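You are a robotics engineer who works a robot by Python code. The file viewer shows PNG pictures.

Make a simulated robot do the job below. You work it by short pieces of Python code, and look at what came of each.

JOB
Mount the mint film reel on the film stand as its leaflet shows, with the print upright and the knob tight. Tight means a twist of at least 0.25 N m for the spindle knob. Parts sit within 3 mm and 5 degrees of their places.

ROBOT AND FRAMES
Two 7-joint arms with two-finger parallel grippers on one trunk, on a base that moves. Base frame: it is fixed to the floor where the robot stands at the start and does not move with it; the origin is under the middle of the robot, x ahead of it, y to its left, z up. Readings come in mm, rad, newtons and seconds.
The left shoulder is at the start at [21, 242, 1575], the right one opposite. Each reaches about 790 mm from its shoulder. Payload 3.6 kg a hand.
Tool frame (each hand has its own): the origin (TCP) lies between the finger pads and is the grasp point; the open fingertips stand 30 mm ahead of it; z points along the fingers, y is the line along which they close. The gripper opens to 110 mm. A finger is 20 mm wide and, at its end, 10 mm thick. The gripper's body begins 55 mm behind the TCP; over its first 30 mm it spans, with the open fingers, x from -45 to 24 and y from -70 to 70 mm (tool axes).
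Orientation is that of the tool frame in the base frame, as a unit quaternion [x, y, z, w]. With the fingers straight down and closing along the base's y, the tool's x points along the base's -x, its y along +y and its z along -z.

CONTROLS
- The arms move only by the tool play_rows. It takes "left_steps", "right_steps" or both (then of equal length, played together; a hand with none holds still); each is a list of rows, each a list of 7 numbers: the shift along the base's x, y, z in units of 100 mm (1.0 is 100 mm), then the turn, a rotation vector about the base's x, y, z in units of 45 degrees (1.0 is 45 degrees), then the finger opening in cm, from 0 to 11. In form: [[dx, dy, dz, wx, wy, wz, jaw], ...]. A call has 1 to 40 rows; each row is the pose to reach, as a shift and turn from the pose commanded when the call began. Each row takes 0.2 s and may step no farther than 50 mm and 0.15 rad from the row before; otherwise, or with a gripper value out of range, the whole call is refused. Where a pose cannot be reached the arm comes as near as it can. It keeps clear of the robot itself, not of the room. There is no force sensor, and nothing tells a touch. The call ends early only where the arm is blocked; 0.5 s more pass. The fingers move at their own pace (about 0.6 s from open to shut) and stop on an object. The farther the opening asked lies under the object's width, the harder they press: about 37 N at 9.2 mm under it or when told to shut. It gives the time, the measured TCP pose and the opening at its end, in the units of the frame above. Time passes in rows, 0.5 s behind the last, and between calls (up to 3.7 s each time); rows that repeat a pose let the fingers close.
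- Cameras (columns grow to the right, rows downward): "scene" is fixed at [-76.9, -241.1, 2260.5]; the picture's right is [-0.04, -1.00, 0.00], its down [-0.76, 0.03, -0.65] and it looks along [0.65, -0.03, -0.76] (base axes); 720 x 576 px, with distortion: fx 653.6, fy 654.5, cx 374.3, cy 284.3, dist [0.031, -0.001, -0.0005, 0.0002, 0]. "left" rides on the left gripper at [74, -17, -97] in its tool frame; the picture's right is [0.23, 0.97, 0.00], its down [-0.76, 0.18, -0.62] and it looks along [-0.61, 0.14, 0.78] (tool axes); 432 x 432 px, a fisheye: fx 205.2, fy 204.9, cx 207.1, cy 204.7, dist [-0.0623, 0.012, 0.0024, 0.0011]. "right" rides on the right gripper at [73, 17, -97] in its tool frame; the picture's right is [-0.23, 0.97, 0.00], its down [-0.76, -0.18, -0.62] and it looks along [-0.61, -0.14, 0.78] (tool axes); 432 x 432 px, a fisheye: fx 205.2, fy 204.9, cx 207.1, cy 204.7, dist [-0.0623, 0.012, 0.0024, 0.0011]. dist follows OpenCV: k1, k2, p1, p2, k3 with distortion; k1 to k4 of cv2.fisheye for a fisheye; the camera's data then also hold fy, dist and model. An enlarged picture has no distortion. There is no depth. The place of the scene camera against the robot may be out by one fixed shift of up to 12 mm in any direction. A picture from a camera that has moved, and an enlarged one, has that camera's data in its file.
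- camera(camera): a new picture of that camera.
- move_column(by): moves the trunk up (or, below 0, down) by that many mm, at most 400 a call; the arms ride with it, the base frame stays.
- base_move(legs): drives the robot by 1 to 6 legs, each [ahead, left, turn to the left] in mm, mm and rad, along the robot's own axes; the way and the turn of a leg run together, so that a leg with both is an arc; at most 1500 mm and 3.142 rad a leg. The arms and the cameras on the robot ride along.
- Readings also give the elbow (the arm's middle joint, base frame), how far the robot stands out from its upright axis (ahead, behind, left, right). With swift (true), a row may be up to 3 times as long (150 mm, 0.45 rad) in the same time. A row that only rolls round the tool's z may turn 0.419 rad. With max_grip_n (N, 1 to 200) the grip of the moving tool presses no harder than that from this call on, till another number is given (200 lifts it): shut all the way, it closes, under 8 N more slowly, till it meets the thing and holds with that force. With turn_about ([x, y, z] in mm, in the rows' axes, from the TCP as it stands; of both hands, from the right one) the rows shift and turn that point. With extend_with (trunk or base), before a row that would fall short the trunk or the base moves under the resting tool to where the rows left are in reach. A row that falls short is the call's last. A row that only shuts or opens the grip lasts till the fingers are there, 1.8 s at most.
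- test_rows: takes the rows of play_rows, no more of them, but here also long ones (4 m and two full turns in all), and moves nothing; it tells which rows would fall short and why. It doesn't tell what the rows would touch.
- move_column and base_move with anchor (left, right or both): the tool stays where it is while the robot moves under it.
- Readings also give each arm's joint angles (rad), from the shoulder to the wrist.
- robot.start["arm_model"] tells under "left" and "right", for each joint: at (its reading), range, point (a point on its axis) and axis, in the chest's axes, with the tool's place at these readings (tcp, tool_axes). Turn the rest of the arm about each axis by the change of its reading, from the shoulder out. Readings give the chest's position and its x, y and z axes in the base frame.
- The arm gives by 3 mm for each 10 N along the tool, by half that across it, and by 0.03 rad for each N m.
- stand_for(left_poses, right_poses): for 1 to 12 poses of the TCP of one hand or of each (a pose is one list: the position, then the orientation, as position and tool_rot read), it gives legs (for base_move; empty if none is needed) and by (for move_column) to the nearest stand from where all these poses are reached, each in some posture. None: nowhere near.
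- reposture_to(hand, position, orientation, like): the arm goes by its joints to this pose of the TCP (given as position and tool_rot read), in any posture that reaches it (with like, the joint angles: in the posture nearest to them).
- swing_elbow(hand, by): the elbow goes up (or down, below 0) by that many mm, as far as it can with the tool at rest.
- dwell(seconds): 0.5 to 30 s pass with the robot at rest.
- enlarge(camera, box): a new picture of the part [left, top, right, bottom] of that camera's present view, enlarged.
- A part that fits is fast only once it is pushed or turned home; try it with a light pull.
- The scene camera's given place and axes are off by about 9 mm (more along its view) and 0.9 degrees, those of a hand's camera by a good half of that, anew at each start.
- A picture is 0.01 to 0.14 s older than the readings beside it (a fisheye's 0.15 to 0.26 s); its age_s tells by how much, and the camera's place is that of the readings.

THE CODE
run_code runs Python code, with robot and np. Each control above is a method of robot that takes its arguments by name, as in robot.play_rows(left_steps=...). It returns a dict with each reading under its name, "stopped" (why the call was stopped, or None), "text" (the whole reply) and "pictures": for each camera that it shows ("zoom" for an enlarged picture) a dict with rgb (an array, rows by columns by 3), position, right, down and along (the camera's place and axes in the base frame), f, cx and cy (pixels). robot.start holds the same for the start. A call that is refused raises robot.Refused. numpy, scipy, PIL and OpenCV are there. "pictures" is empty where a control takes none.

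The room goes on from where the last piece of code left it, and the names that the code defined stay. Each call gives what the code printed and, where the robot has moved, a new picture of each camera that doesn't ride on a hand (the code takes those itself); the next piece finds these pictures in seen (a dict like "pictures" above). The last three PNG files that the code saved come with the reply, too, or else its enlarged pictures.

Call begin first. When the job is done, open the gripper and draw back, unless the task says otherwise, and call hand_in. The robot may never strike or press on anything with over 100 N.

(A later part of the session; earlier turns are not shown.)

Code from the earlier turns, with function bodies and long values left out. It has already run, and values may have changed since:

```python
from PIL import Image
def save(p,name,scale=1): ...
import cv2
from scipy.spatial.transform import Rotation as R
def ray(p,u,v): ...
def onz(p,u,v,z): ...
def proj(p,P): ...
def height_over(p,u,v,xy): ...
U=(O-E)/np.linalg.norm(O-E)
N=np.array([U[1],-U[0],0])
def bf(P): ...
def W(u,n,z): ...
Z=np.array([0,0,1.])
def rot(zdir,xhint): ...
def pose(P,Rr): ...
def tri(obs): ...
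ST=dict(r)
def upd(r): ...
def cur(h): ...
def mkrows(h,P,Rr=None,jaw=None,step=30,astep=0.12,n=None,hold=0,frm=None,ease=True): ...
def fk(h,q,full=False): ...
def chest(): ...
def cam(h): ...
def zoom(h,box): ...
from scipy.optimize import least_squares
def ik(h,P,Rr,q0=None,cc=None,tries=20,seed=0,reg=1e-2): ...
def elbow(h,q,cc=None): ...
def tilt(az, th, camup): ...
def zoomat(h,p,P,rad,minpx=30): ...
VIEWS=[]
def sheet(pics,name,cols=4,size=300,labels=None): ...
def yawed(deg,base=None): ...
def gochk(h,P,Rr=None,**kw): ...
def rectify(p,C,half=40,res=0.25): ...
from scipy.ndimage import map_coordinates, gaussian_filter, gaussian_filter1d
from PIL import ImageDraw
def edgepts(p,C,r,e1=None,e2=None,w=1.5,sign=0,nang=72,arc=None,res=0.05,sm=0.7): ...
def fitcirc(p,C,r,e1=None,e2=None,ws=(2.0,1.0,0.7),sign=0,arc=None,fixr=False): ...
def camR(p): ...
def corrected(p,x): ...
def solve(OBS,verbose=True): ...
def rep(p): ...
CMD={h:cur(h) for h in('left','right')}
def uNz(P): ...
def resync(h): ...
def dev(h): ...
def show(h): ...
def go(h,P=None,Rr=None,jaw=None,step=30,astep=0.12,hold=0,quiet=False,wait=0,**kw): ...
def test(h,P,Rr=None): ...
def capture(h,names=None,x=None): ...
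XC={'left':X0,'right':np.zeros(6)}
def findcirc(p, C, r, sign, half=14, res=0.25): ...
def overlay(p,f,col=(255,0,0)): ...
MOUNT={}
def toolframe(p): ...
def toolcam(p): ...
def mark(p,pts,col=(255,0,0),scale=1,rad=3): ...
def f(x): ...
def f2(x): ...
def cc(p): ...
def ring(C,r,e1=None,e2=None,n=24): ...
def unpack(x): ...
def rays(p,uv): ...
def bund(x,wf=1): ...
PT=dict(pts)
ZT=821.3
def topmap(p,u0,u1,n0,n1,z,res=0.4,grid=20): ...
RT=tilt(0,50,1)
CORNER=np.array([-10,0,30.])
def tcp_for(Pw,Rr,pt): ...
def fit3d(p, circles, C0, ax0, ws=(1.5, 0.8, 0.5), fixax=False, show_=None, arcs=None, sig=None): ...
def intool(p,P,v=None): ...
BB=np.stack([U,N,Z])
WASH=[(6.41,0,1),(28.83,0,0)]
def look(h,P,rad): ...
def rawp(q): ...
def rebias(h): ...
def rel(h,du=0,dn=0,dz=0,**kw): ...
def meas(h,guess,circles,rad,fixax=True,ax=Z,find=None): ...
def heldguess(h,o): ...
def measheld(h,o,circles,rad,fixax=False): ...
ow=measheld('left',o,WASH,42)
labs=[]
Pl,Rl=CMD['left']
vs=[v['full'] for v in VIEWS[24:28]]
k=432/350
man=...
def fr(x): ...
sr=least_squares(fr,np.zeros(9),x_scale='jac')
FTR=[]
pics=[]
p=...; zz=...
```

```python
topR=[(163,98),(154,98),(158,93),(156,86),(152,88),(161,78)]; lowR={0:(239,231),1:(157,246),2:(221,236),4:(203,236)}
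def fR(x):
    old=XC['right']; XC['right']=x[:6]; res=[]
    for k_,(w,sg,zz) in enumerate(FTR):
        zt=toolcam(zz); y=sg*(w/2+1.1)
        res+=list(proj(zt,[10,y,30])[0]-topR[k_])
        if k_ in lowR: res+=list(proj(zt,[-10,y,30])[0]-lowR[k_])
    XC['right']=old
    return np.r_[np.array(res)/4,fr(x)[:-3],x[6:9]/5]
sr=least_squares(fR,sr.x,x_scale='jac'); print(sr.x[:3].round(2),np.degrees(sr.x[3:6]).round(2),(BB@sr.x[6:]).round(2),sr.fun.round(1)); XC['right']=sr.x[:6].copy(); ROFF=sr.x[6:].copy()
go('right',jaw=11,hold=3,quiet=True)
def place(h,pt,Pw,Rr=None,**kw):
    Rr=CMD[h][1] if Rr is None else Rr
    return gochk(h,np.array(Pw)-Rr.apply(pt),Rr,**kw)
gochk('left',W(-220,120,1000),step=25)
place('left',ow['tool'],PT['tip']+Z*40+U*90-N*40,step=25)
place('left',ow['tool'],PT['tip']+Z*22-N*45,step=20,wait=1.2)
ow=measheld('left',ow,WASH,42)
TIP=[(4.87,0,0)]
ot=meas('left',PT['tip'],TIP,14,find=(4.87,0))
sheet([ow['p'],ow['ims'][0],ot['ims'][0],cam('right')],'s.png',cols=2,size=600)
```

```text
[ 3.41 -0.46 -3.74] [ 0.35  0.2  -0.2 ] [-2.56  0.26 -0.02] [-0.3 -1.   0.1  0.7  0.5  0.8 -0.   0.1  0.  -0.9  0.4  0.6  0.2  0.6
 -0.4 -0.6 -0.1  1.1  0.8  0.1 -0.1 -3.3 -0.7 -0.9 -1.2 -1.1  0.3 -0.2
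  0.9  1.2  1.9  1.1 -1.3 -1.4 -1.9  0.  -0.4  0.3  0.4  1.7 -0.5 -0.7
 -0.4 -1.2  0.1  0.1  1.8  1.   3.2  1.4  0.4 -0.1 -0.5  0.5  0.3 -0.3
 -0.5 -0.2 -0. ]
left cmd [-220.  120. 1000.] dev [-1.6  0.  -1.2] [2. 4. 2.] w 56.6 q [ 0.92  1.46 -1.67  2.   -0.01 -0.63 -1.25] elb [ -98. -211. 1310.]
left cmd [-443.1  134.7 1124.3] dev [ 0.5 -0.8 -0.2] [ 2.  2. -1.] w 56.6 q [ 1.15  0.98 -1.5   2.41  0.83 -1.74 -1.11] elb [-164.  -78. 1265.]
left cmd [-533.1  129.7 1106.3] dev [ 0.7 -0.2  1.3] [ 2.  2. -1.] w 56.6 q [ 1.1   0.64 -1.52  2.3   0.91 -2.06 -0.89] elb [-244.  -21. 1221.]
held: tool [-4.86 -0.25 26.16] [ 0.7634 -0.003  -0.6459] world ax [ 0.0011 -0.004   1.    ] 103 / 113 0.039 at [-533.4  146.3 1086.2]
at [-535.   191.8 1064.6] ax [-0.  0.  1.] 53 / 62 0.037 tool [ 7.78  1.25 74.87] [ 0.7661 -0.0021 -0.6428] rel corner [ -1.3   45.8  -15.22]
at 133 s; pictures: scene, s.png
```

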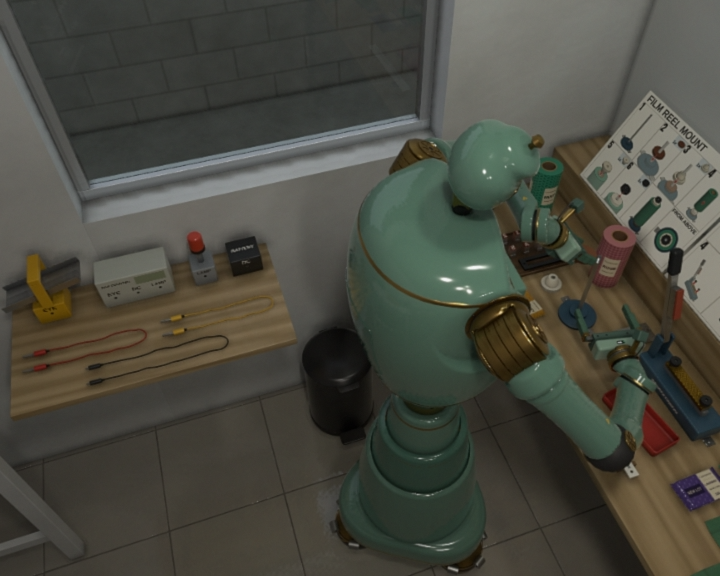

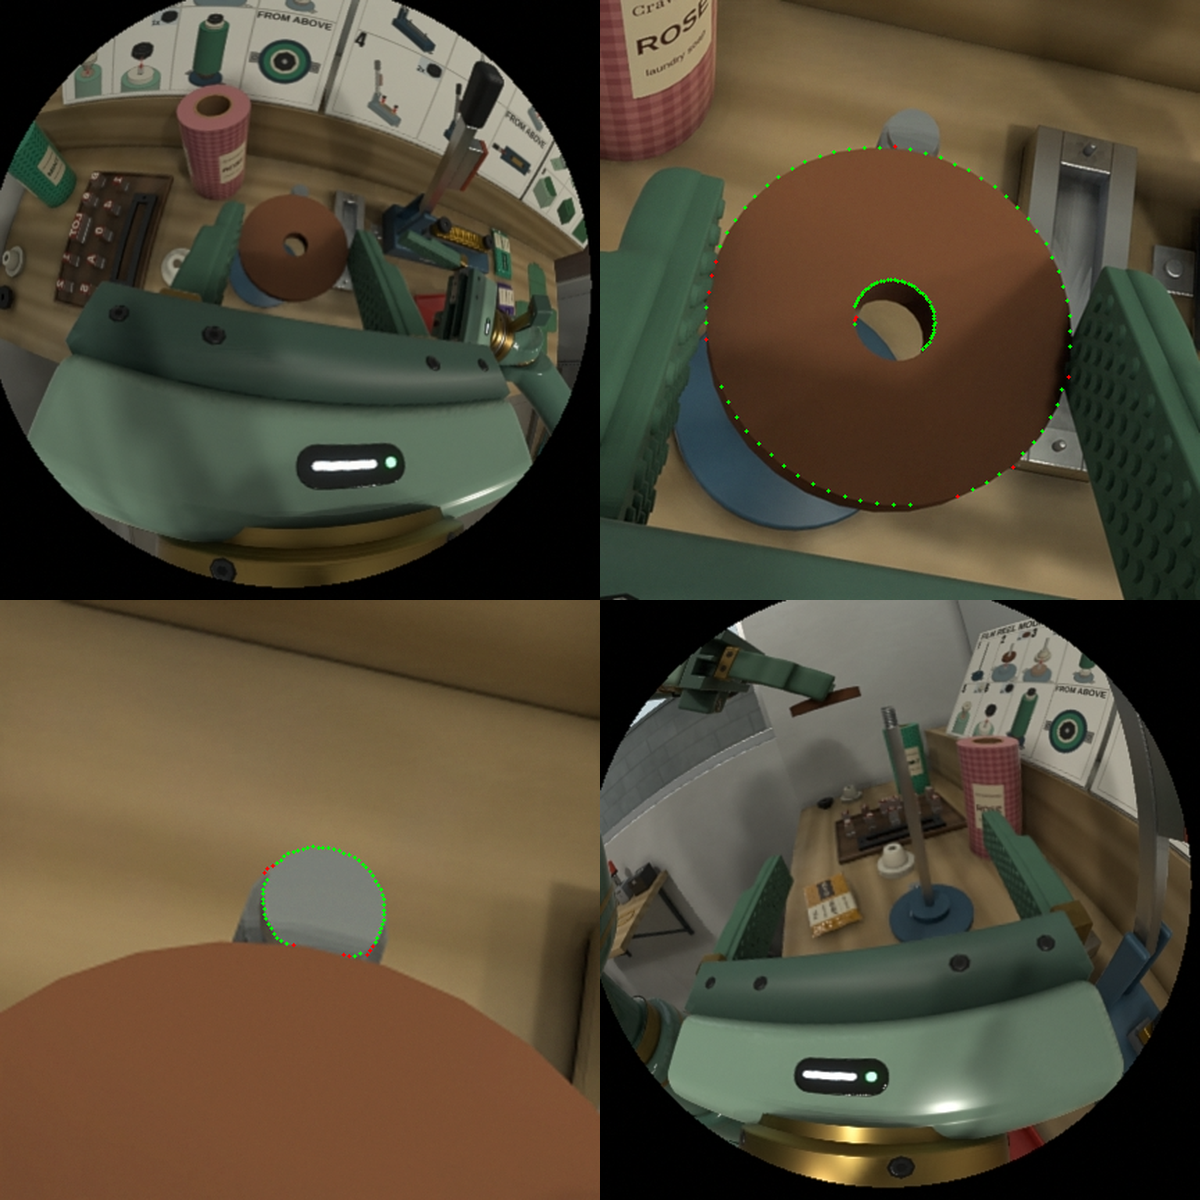

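```python
def sideview(h,C,hw=45,hh=30,res=0.1,gain=1.6,grid=True,rad=None):
    p=cam(h); pc=cc(p) if h!='scene' else p
    zr=zoomat(h,pc,C,rad or max(hw,hh)*1.05); zc=cc(zr) if h!='scene' else zr
    d=np.array(C)-zc['position']; d[2]=0; d/=np.linalg.norm(d); e=np.cross(d,Z)
    xs=np.arange(-hw,hw+1e-6,res); zs=np.arange(hh,-hh-1e-6,-res); xx,zz=np.meshgrid(xs,zs)
    Pts=np.array(C)+xx[...,None]*e+zz[...,None]*Z
    uv=proj(zc,Pts.reshape(-1,3)).reshape(*xx.shape,2).astype('float32')
    a=cv2.remap(np.asarray(zc['rgb']).astype('uint8'),uv[...,0],uv[...,1],cv2.INTER_CUBIC).astype(float)
    im=Image.fromarray(np.clip(a*gain,0,255).astype('uint8')); dr=ImageDraw.Draw(im)
    st=5 if hw<50 else 10
    for x in range(-int(hw)//st*st,int(hw)+1,st): dr.line([(x+hw)/res,0,(x+hw)/res,8],fill=(255,255,0)); dr.text(((x+hw)/res-4,10),str(x),fill=(255,255,0))
    for z in range(-int(hh)//st*st,int(hh)+1,st): dr.line([0,(hh-z)/res,8,(hh-z)/res],fill=(255,255,0)); dr.text((10,(hh-z)/res-5),str(z),fill=(255,255,0))
    return dict(a=a,im=im,xs=xs,zs=zs,e=e,d=d,zc=zc,zr=zr,C=np.array(C),p=p)
def edges(sv,z0,z1,xs_guess,w=2.5):
    m=(sv['zs']>=z0)&(sv['zs']<=z1); prof=gaussian_filter1d(sv['a'][m].mean(0),1.0,axis=0); g=np.linalg.norm(np.gradient(prof,axis=0),axis=1); out=[]
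    for x in xs_guess:
        k=np.where(np.abs(sv['xs']-x)<w)[0]; i=k[np.argmax(g[k])]
        dx=0.5*(g[i-1]-g[i+1])/(g[i-1]-2*g[i]+g[i+1]) if 0<i<len(g)-1 else 0
        out.append(sv['xs'][i]+dx*(sv['xs'][1]-sv['xs'][0]))
    return np.array(out)
rel('left',-1.6,45.5,-9.5,step=12,wait=1.2)
sv=sideview('right',PT['tip']+ROFF); sv['im'].save('s.png'); print('side axis',(BB@sv['e']).round(3))
p=cam('left'); t,M=toolframe(p); zr=zoomat('left',cc(p),t+M@ow['tool'],13); zt=toolcam(zr); zt['rgb']=np.clip(zt['rgb']*1.8,0,255)
e1=M.T@U; e2=M.T@N
Image.fromarray(mark(zt,np.vstack([ring(ow['tool'],6.41,e1,e2),ring(ow['tool']-ow['tax']*8,6.41,e1,e2),ring(ow['tool']-ow['tax']*12,4.87,e1,e2,n=36)]),scale=2,rad=2)).save('s2.png')
```

```text
left cmd [-534.7  175.2 1096.8] dev [-1.3  1.1 -0.2] [ 2.  2. -1.] w 56.6 q [ 1.14  0.62 -1.52  2.14  0.85 -1.86 -1.03] elb [-248.  -14. 1231.]
side axis [-0.167  0.986  0.   ]
at 136 s; pictures: scene, s.png, s2.png
```

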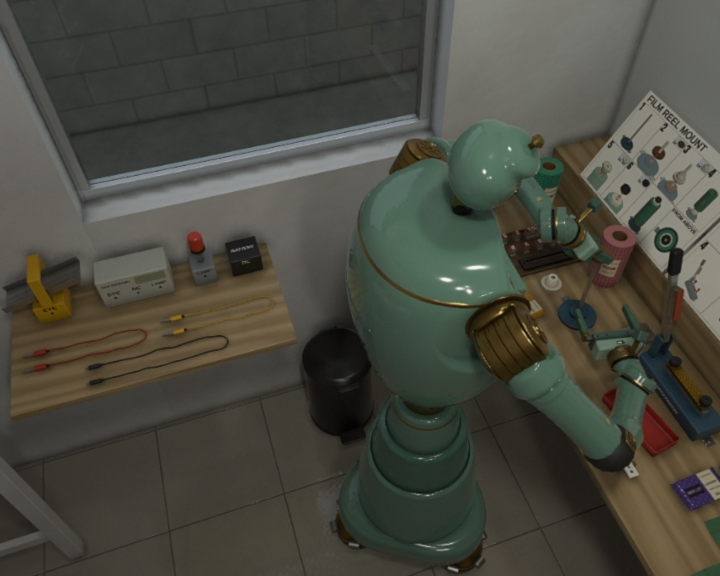

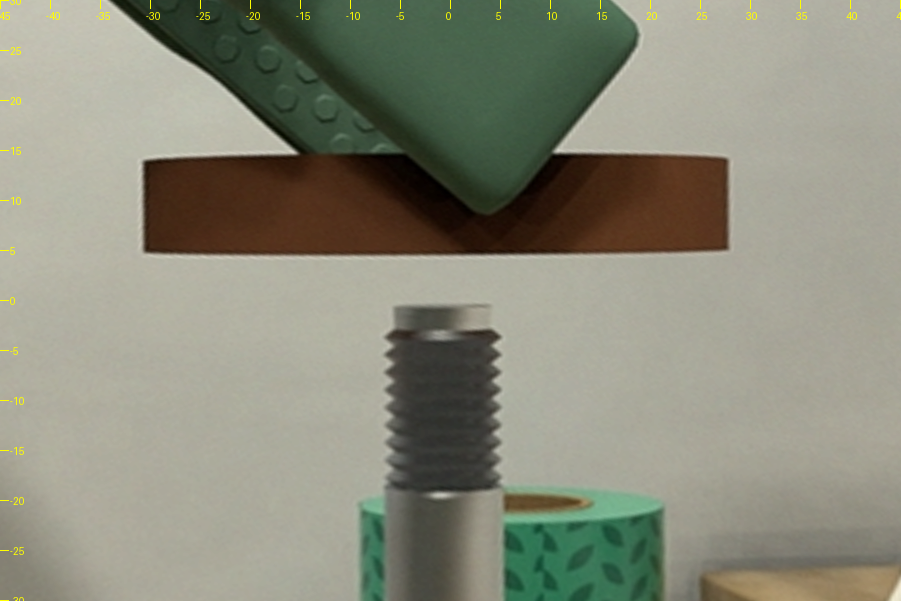

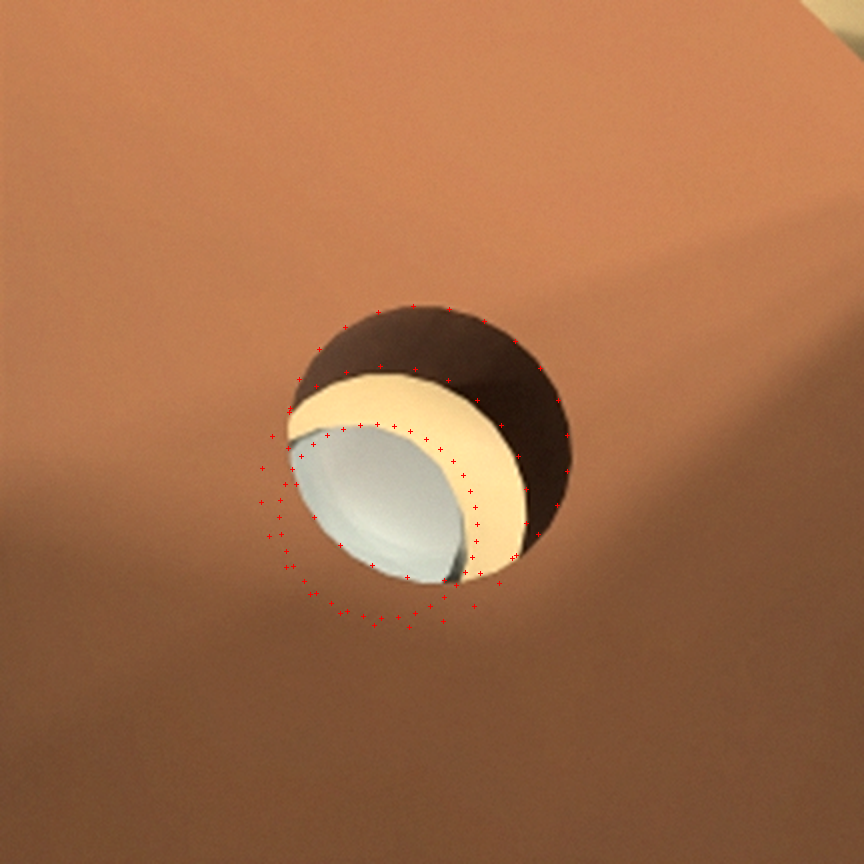

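```python
rel('left',0.3,0.7,-3.5,step=4,wait=1.0)
def wash_align():
    sv=sideview('right',PT['tip']+ROFF)
    col=sv['a'][:,np.abs(sv['xs']+20)<2].mean((1,2)); dark=sv['zs'][(col<0.6*np.median(col[sv['zs']<-12]))&(sv['zs']<22)]; zb=dark.min()
    ew=edges(sv,zb+2,zb+7,[-30,28.2]); es=edges(sv,-28,-22,[-6.6,5.2],1.5)
    print('bottom',round(zb,1),'washer',ew.round(2),ew.mean().round(2),'shaft',es.round(2),es.mean().round(2),'need along e',(es.mean()-ew.mean()).round(2))
    p=cam('left'); t,M=toolframe(p); zr=zoomat('left',cc(p),t+M@ow['tool'],13); zt=toolcam(zr)
    e1=M.T@U; e2=M.T@N; depth=zb+0.5+9; C=ow['tool']-ow['tax']*depth
    f_=fitcirc(zt,C,4.87,e1,e2,ws=(1.0,0.5,0.3),arc=(60,200),fixr=True)
    if f_: print('tip rel hole u,n',((f_['C']-C)@e1).round(2),((f_['C']-C)@e2).round(2),f_['n'])
    sheet([np.array(sv['im']),overlay(zt,f_)],'s.png',cols=2,size=700)
wash_align()
```

```text
left cmd [-534.4  175.9 1093.3] dev [ 0.7 -0.   0.2] [ 2.  2. -1.] w 56.6 q [ 1.14  0.62 -1.53  2.13  0.83 -1.84 -1.03] elb [-251.  -18. 1230.]
bottom 0.1 washer [-29.79  28.66] -0.57 shaft [-6.6   5.44] -0.58 need along e -0.01
tip rel hole u,n 0.57 -0.34 68
at 138 s; pictures: scene, s.png
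```

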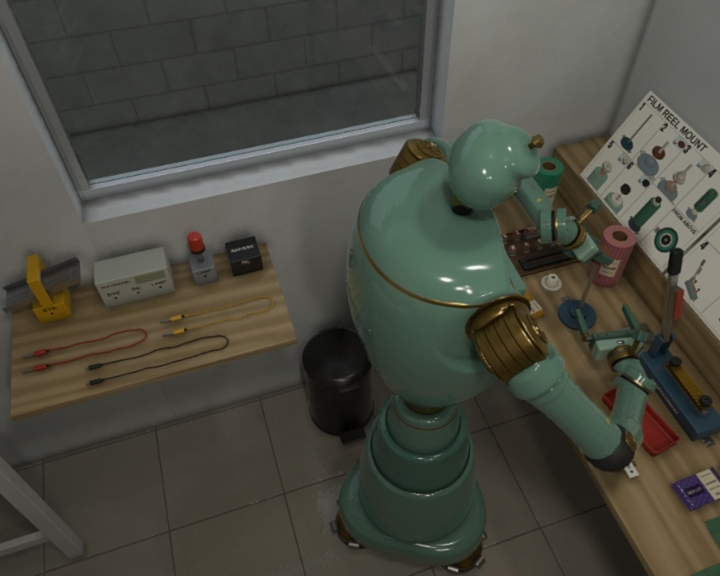

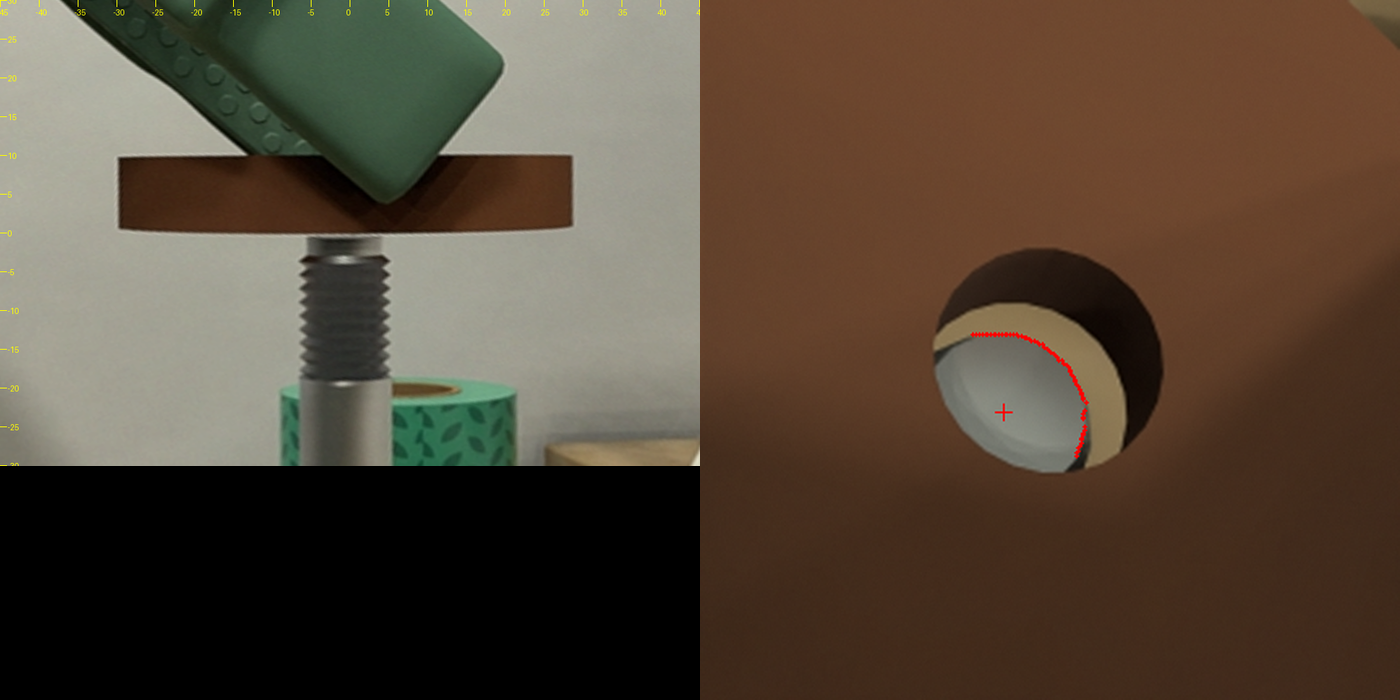

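```python
rel('left',0.45,0.05,0,wait=0.3,quiet=True)
rel('left',0,0,-7,step=1.5,wait=0.8)
o2=measheld('left',ow,WASH,42); sv=sideview('right',PT['tip']+ROFF)
sheet([np.array(sv['im']),o2['ims'][0]],'s.png',cols=2,size=700)
```

```text
Traceback (most recent call last):
  File "code36", line 1, in <module>
    rel('left',0.45,0.05,0,wait=0.3,quiet=True)
    ~~~^^^^^^^^^^^^^^^^^^^^^^^^^^^^^^^^^^^^^^^^
  File "code26", line 5, in rel
    def rel(h,du=0,dn=0,dz=0,**kw): return go(h,CMD[h][0]+U*du+N*dn+Z*dz,**kw)
                                           ~~^^^^^^^^^^^^^^^^^^^^^^^^^^^^^^^^^
  File "code18", line 20, in go
    if wait: upd(robot.dwell(seconds=wait))
                 ~~~~~~~~~~~^^^^^^^^^^^^^^
Refused: 0.3 is not a number from 0.5 to 30
at 138 s; pictures: scene
```

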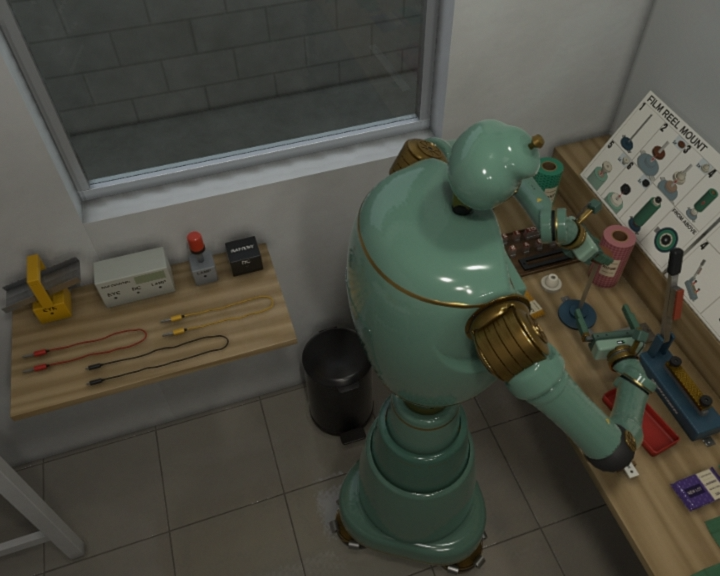

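```python
rel('left',0,0,-7,step=1.5,wait=0.8)
o2=measheld('left',ow,WASH,42); sv=sideview('right',PT['tip']+ROFF)
sheet([np.array(sv['im']),o2['ims'][0]],'s.png',cols=2,size=700)
```

```text
left cmd [-533.9  175.9 1086.3] dev [-0.7 -0.2 -1. ] [ 2.  2. -1.] w 56.6 q [ 1.13  0.62 -1.54  2.12  0.81 -1.83 -1.03] elb [-249.  -16. 1223.]
held: tool [-4.91 -0.26 26.21] [ 0.7621 -0.006  -0.6474] world ax [ 0.0017 -0.0067  1.    ] 122 / 135 0.042 at [-533.7  193.3 1065.3]
at 140 s; pictures: scene, s.png
```

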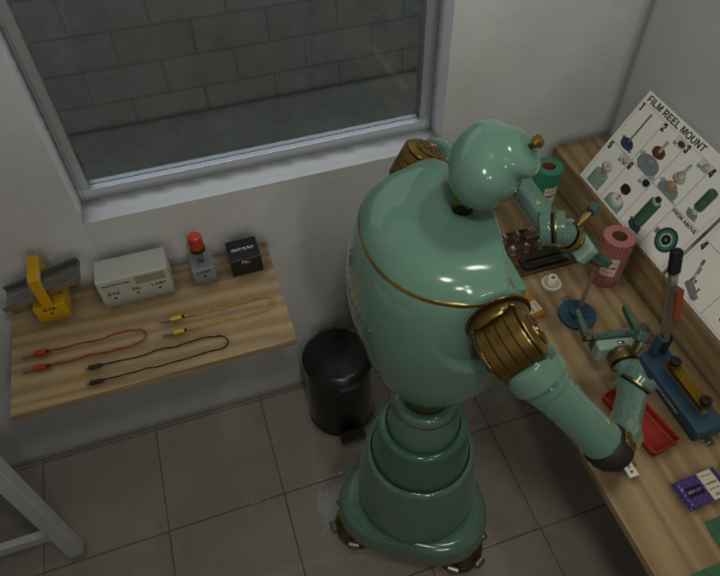

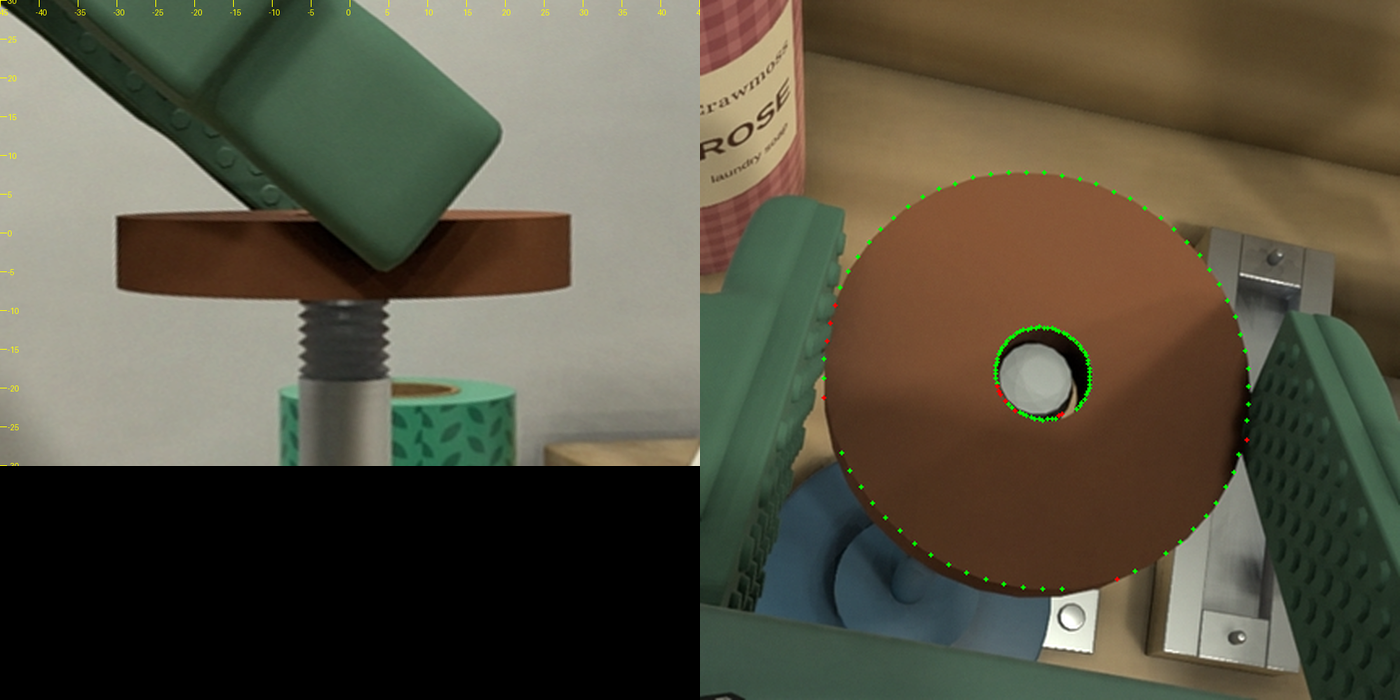

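```python
rel('right',-25,-4,0,quiet=True)
rel('left',0.3,0,-18,step=3,wait=0.6)
o2=measheld('left',ow,WASH,42); pics=[o2['ims'][0]]
def shaftpos(h,o,r=6.0):
    pass
for k in range(2):
    if np.linalg.norm(o2['tool']-ow['tool'])>1.0: break
    rel('left',0,0,-40,step=5,wait=0.6); o2=measheld('left',ow,WASH,42); pics.append(o2['ims'][0])
sheet(pics+[cam('right')],'s.png',cols=2,size=600)
```

```text
left cmd [-533.6  175.9 1068.3] dev [-0.8  0.5  0.3] [ 2.  2. -1.] w 56.6 q [ 1.1   0.62 -1.57  2.09  0.75 -1.78 -1.04] elb [-253.  -20. 1218.]
held: tool [-4.94 -0.18 26.16] [ 0.7604  0.0036 -0.6495] world ax [-0.0067 -0.0082  1.    ] 89 / 104 0.057 at [-532.8  193.3 1047.3]
left cmd [-533.6  175.9 1028.3] dev [-0.3  0.9 -0.1] [ 4.  1. -1.] w 56.6 q [ 1.05  0.6  -1.62  2.    0.62 -1.68 -1.04] elb [-256.  -28. 1202.]
held: tool [-4.91 -0.23 26.18] [ 0.7621 -0.004  -0.6474] world ax [ 2.0e-04 -3.4e-03  1.0e+00] 81 / 94 0.044 at [-534.8  193.7 1007.9]
left cmd [-533.6  175.9  988.3] dev [-0.9  1.2  0.6] [ 1.  1. -3.] w 56.6 q [ 1.01  0.57 -1.68  1.9   0.51 -1.58 -1.02] elb [-265.  -28. 1191.]
held: tool [-4.92 -0.23 26.21] [ 0.7629 -0.0024 -0.6465] world ax [-9.0000e-04 -2.2000e-03  1.0001e+00] 78 / 96 0.048 at [-533.5  192.8  968.2]
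at 148 s; pictures: scene, s.png
```

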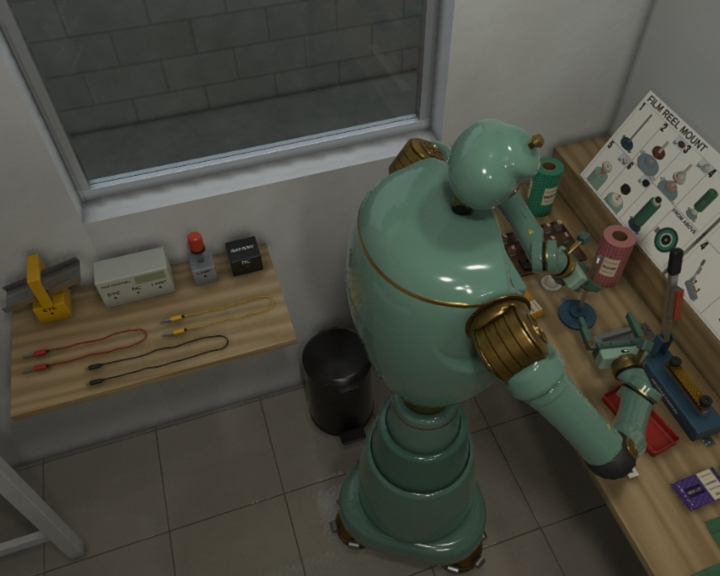

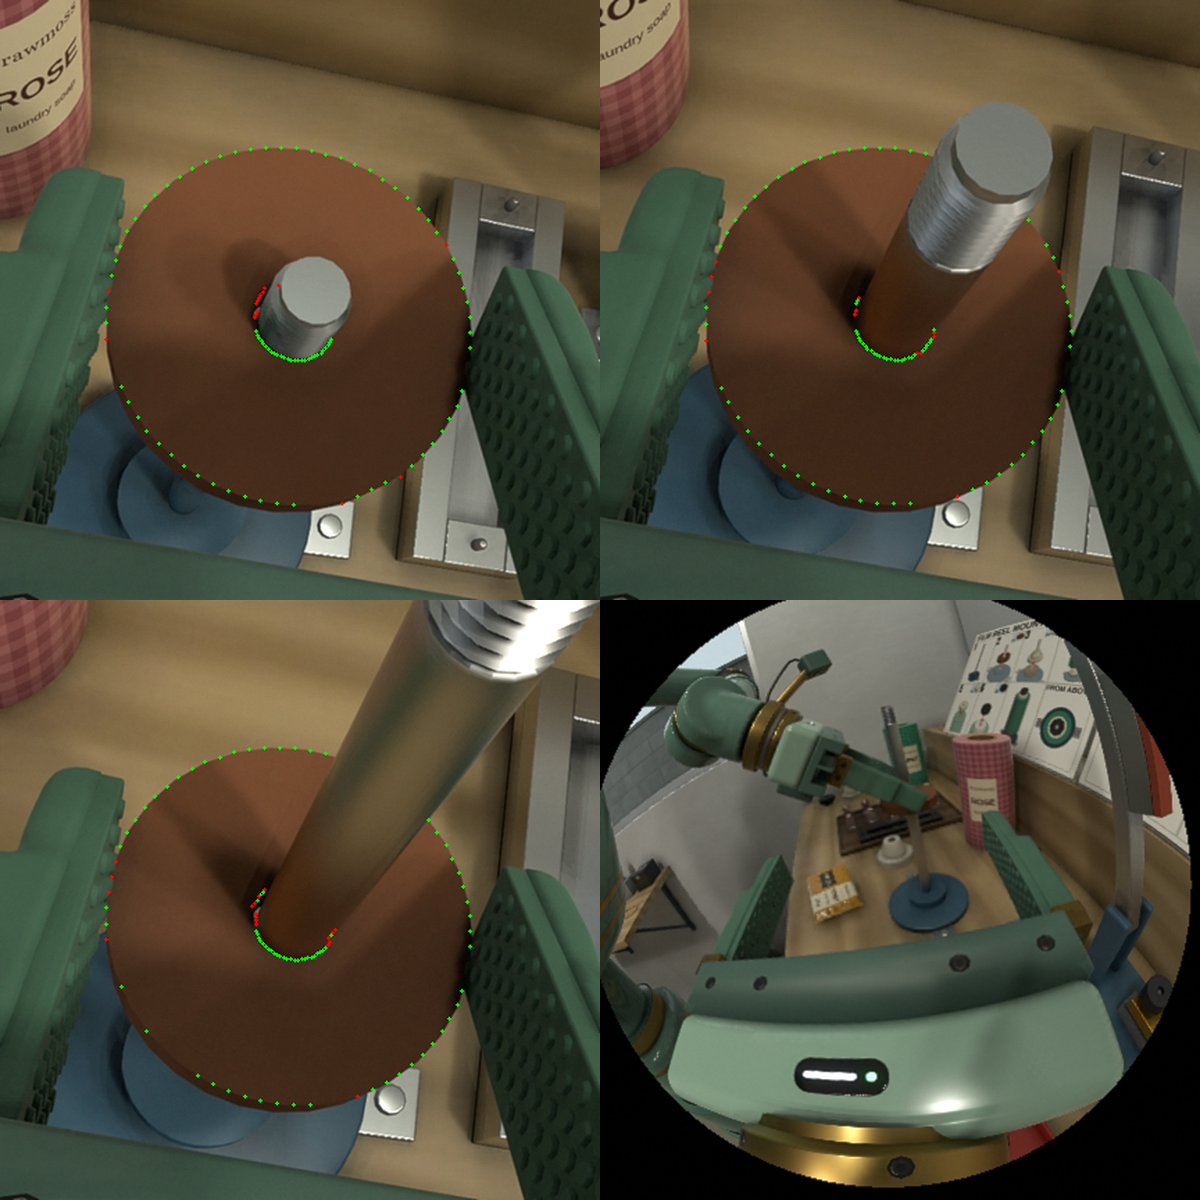

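```python
rel('left',0,0,-50,step=5,wait=0.6); o2=measheld('left',ow,WASH,42)
if np.linalg.norm(o2['tool']-ow['tool'])<1.0:
    rel('left',0,0,-45,step=5,wait=0.8); o2=measheld('left',ow,WASH,42)
AX=W(-533.5,192.5,0)
sv=sideview('right',AX+ROFF+Z*855,hw=60,hh=50,res=0.14,gain=1.8); sv['im'].save('s.png'); print(uNz(sv['zc']['position']))
```

```text
left cmd [-533.6  175.9  938.3] dev [-0.6  0.1 -1. ] [ 1.  1. -3.] w 56.6 q [ 0.94  0.52 -1.73  1.76  0.38 -1.47 -0.99] elb [-274.  -38. 1173.]
held: tool [-4.88 -0.24 26.18] [ 0.7645 -0.0034 -0.6446] world ax [-2.e-04  0.e+00  1.e+00] 77 / 97 0.046 at [-533.9  192.5  917.2]
left cmd [-533.6  175.9  893.3] dev [-1.4  1.5 -0.6] [ 4.  4. -0.] w 56.6 q [ 0.91  0.47 -1.78  1.6   0.27 -1.36 -0.95] elb [-291.  -40. 1160.]
held: tool [-4.87 -0.23 26.15] [ 0.7631 -0.     -0.6462] world ax [-0.0019 -0.0034  0.9999] 76 / 97 0.049 at [-534.8  193.3  874.2]
[-797.6  147.7 1069.8]
at 154 s; pictures: scene, s.png
```

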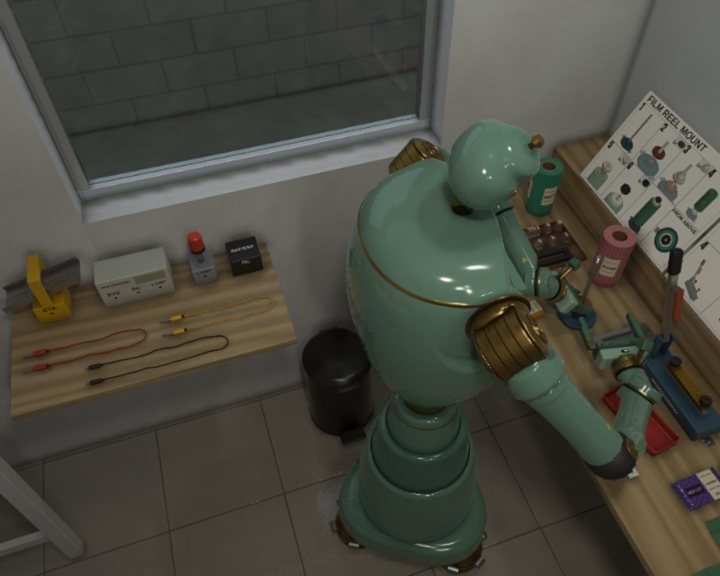

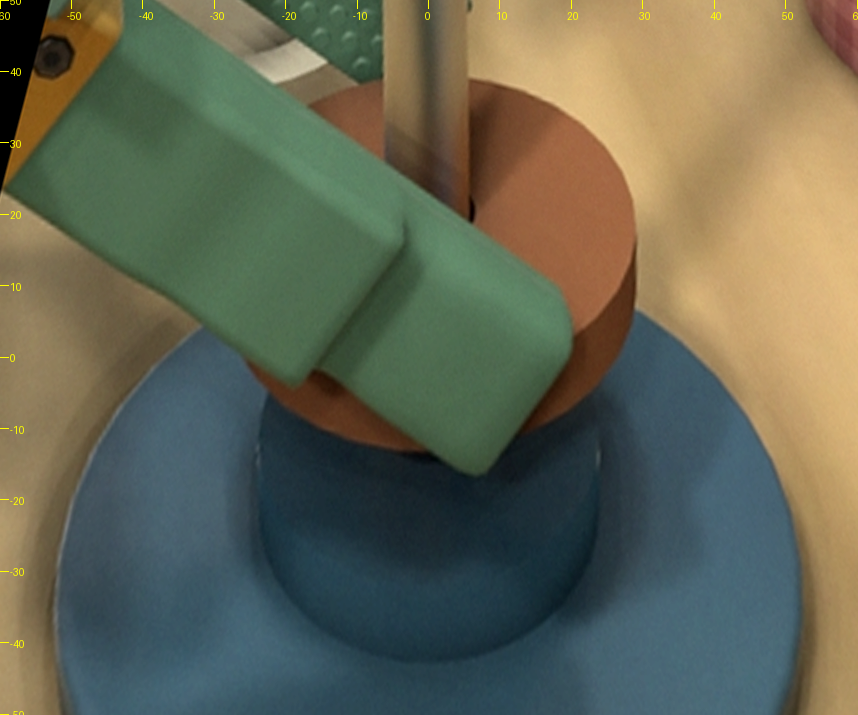

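```python
def tipdist(h):
    pass
rel('left',0,0,-18,step=3,wait=0.6); o2=measheld('left',ow,WASH,42)
ims=[]
for k in range(3):
    sv=sideview('right',AX+ROFF+Z*850,hw=45,hh=40,res=0.14,gain=1.8); ims.append(np.array(sv['im']))
    if k<2: rel('left',0,0,-1.8,step=1,wait=0.6); o2=measheld('left',ow,WASH,42)
sheet(ims,'s.png',cols=3,size=500)
```

```text
left cmd [-533.6  175.9  875.3] dev [-1.2 -0.7  0.1] [ 2.  2. -1.] w 56.6 q [ 0.88  0.44 -1.8   1.53  0.23 -1.31 -0.94] elb [-299.  -42. 1152.]
held: tool [-4.83 -0.27 26.08] [ 0.763  -0.0031 -0.6464] world ax [-0.0017 -0.0022  0.9999] 83 / 92 0.042 at [-533.2  193.2  854.6]
left cmd [-533.6  175.9  873.5] dev [-1.6 -0.1 -0.7] [ 2.  2. -1.] w 56.6 q [ 0.88  0.44 -1.8   1.52  0.22 -1.31 -0.93] elb [-302.  -42. 1148.]
held: tool [-4.84 -0.26 26.1 ] [ 0.7629 -0.002  -0.6465] world ax [-0.0017 -0.003   1.    ] 84 / 90 0.045 at [-534.4  192.8  852.8]
left cmd [-533.6  175.9  871.7] dev [ 0.1  0.6 -0.5] [ 1.  3. -0.] w 56.6 q [ 0.88  0.44 -1.8   1.52  0.22 -1.31 -0.93] elb [-302.  -42. 1148.]
held: tool [-4.84 -0.26 26.1 ] [ 0.7631 -0.0018 -0.6463] world ax [-8.0e-04 -4.6e-03  1.0e+00] 84 / 96 0.045 at [-533.   193.7  851.6]
at 158 s; pictures: scene, s.png
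```

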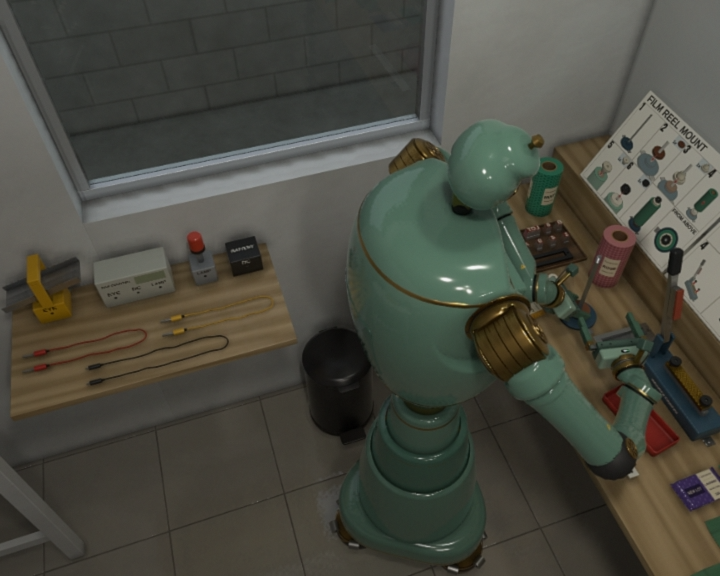

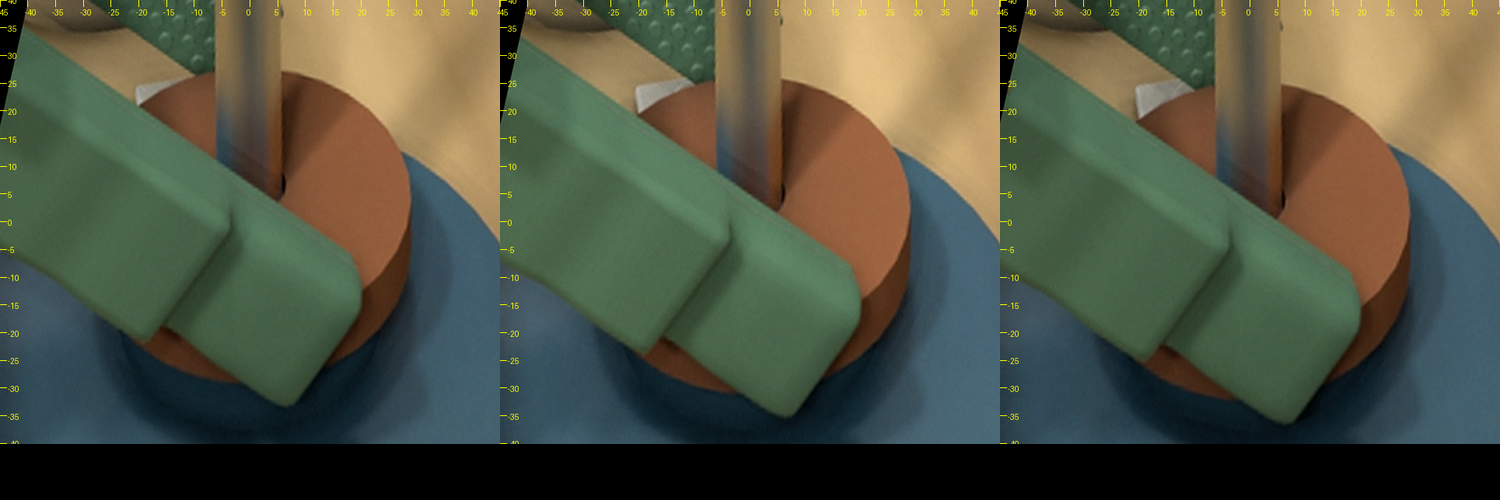

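```python
rel('left',0,0,-0.8,step=1,wait=0.5,quiet=True)
sv=sideview('right',AX+ROFF+Z*850,hw=45,hh=40,res=0.14,gain=1.8); ims=[np.array(sv['im'])]
go('left',jaw=7.5,hold=4,quiet=True)
rel('left',0,-50,45,step=12,wait=0.8)
sv=sideview('right',AX+ROFF+Z*850,hw=45,hh=40,res=0.14,gain=1.8); ims.append(np.array(sv['im']))
o=meas('left',AX+Z*851,[(28.83,0,0)],42); ims.append(o['ims'][0]); ZW=o['C'][2]
sheet(ims,'s.png',cols=3,size=500)
```

```text
left cmd [-533.6  125.9  915.9] dev [-0.1  0.2 -0. ] [ 0.  4. -1.] w 74.3 q [ 0.83  0.54 -1.74  1.83  0.28 -1.56 -0.91] elb [-270.  -61. 1148.]
at [-534.5  193.1  850.8] ax [-0.  0.  1.] 62 / 66 0.048 tool [-5.61 -0.24 92.04] [ 0.7666 -0.0044 -0.6421] rel corner [  0.36  50.38 -36.47]
at 163 s; pictures: scene, s.png
```

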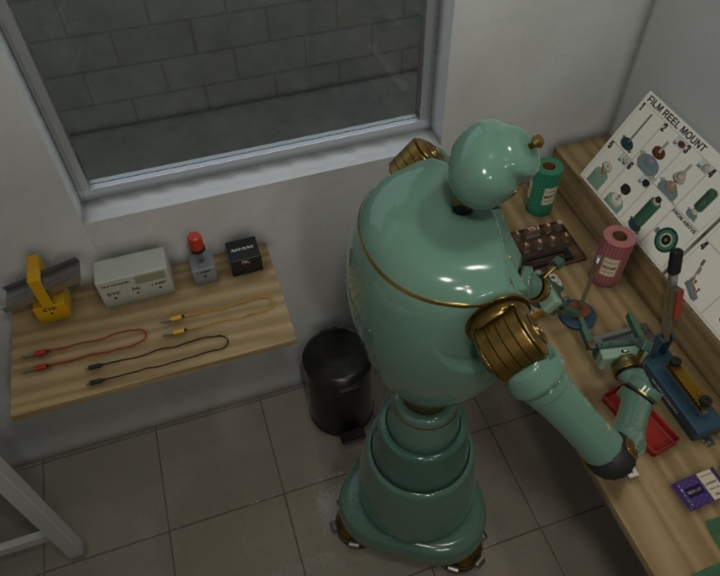

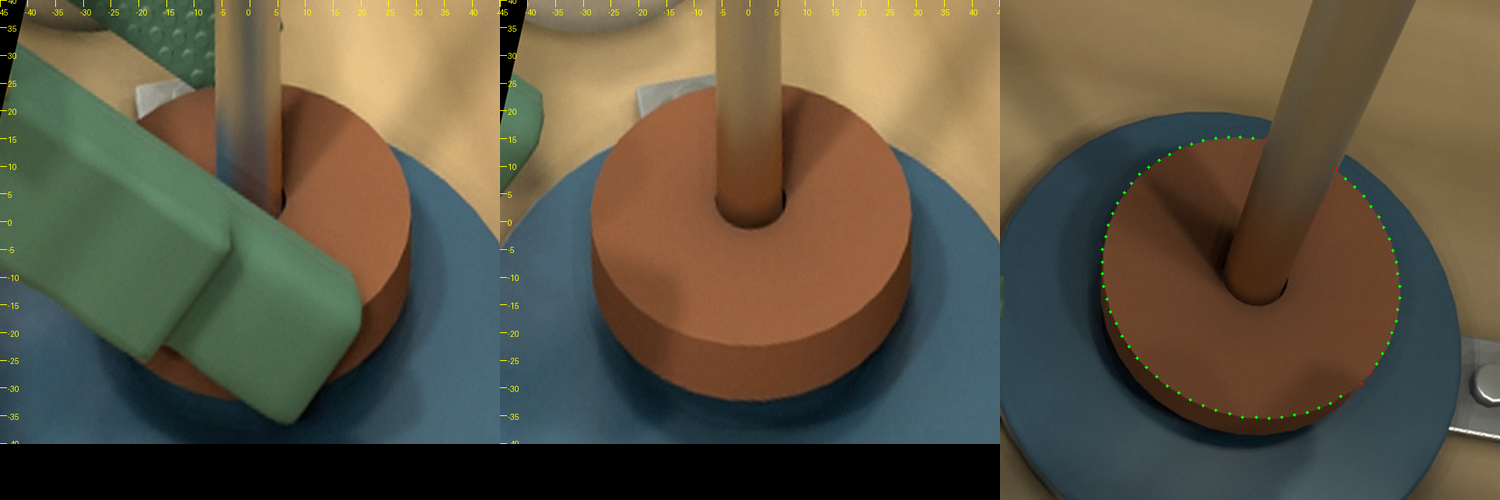

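```python
CONE=[(6.43,0,0),(12.95,0,0),(28.9,-24,0)]
Pc=PT['coneA'].copy(); Pc[2]=ZT+75
place('left',CORNER,Pc-N*25,RT,jaw=6.7,step=20,wait=1.0)
o=meas('left',PT['coneA'],CONE,42,find=(6.43,1))
topmap(cc(VIEWS[20]['full']),-520,-300,20,280,ZT+5,res=0.3).save('m.png')
sv=sideview('right',W(-425,85,840)+ROFF,hw=70,hh=50,res=0.16,gain=1.6); 
sheet([o['p'],np.array(sv['im'])],'s.png',cols=2,size=700)
```

```text
left cmd [-412.7  133.   923.2] dev [ 0.3 -0.2 -0.8] [ 0.  4. -1.] w 66.4 q [ 0.93  0.88 -1.85  1.92  0.13 -1.27 -0.94] elb [-185.  -87. 1204.]
at [-412.3  174.6  855.3] ax [-0.  0.  1.] 202 / 204 0.035 tool [-25.27   0.26  74.9 ] [ 0.7662 -0.0033 -0.6425] rel corner [ -0.12  24.59 -40.54]
at 166 s; pictures: scene, m.png, s.png
```

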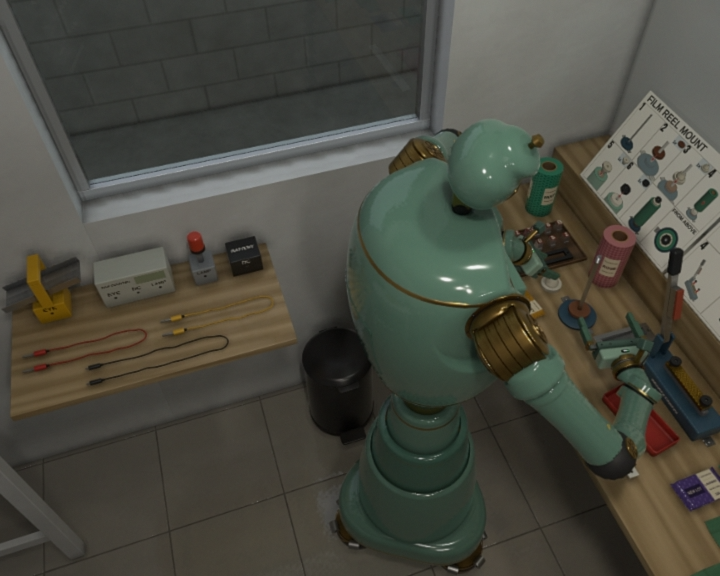

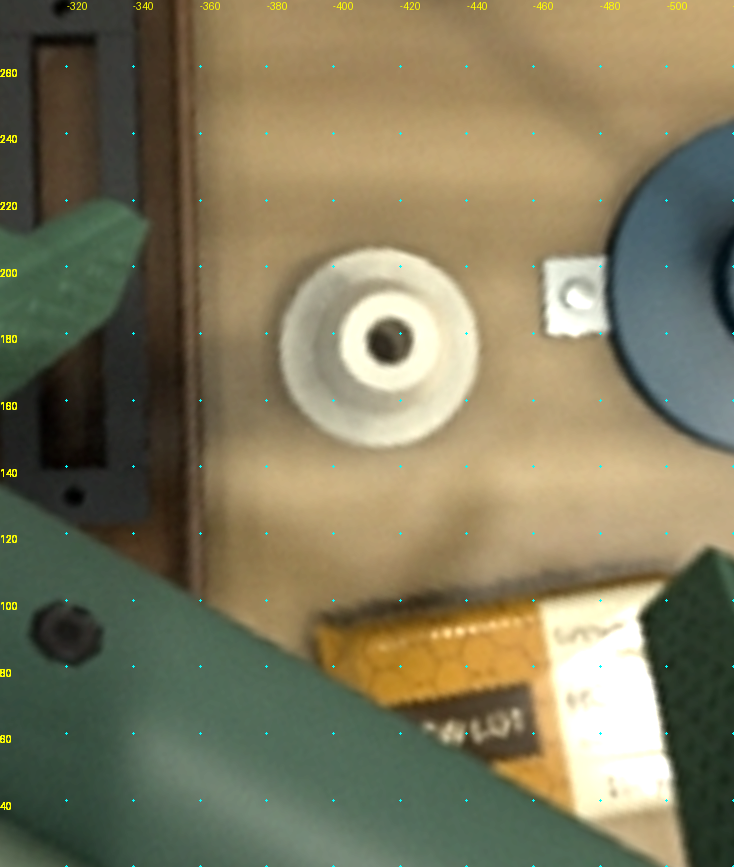

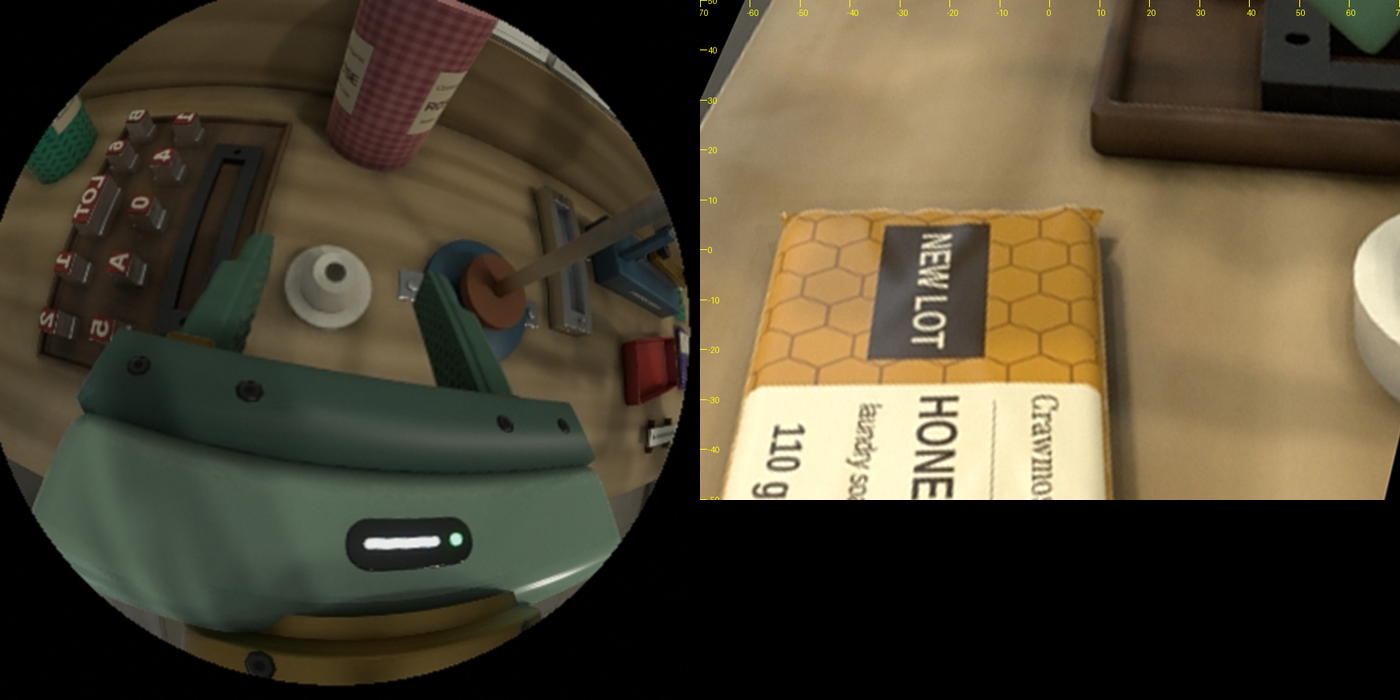

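```python
pa=cc(VIEWS[20]['full']); uva=proj(pa,W(-459,74,ZT+5))[0]; uvb=proj(sv['zc'],sv['C']+sv['e']*-13+Z*-22)[0]
X,res=tri([(pa,*uva),(sv['zc'],*uvb)]); print('soap top',uNz(X),res)
assert X[2]<ZT+24
rel('left',0,24.6,-40,step=10,quiet=True)
rel('left',0,0,-25,step=6,wait=0.8)
o=meas('left',PT['coneA'],CONE,42,find=(6.43,1))
sheet([o['p'],o['ims'][0],cam('right')],'s.png',cols=3,size=500)
```

```text
soap top [-456.    77.6  836.1] [0.2 0.2]
left cmd [-412.7  157.6  858.2] dev [-1.1  1.2 -0.2] [ 0.  4. -1.] w 66.4 q [ 0.86  0.74 -1.85  1.61  0.   -1.09 -0.88] elb [-222.  -78. 1176.]
at [-412.7  174.3  855.7] ax [-0.  0.  1.] 214 / 215 0.04 tool [ 7.67 -0.19 14.  ] [ 0.7673 -0.0049 -0.6412] rel corner [ 0.07 -0.95 23.81]
at 170 s; pictures: scene, s.png
```

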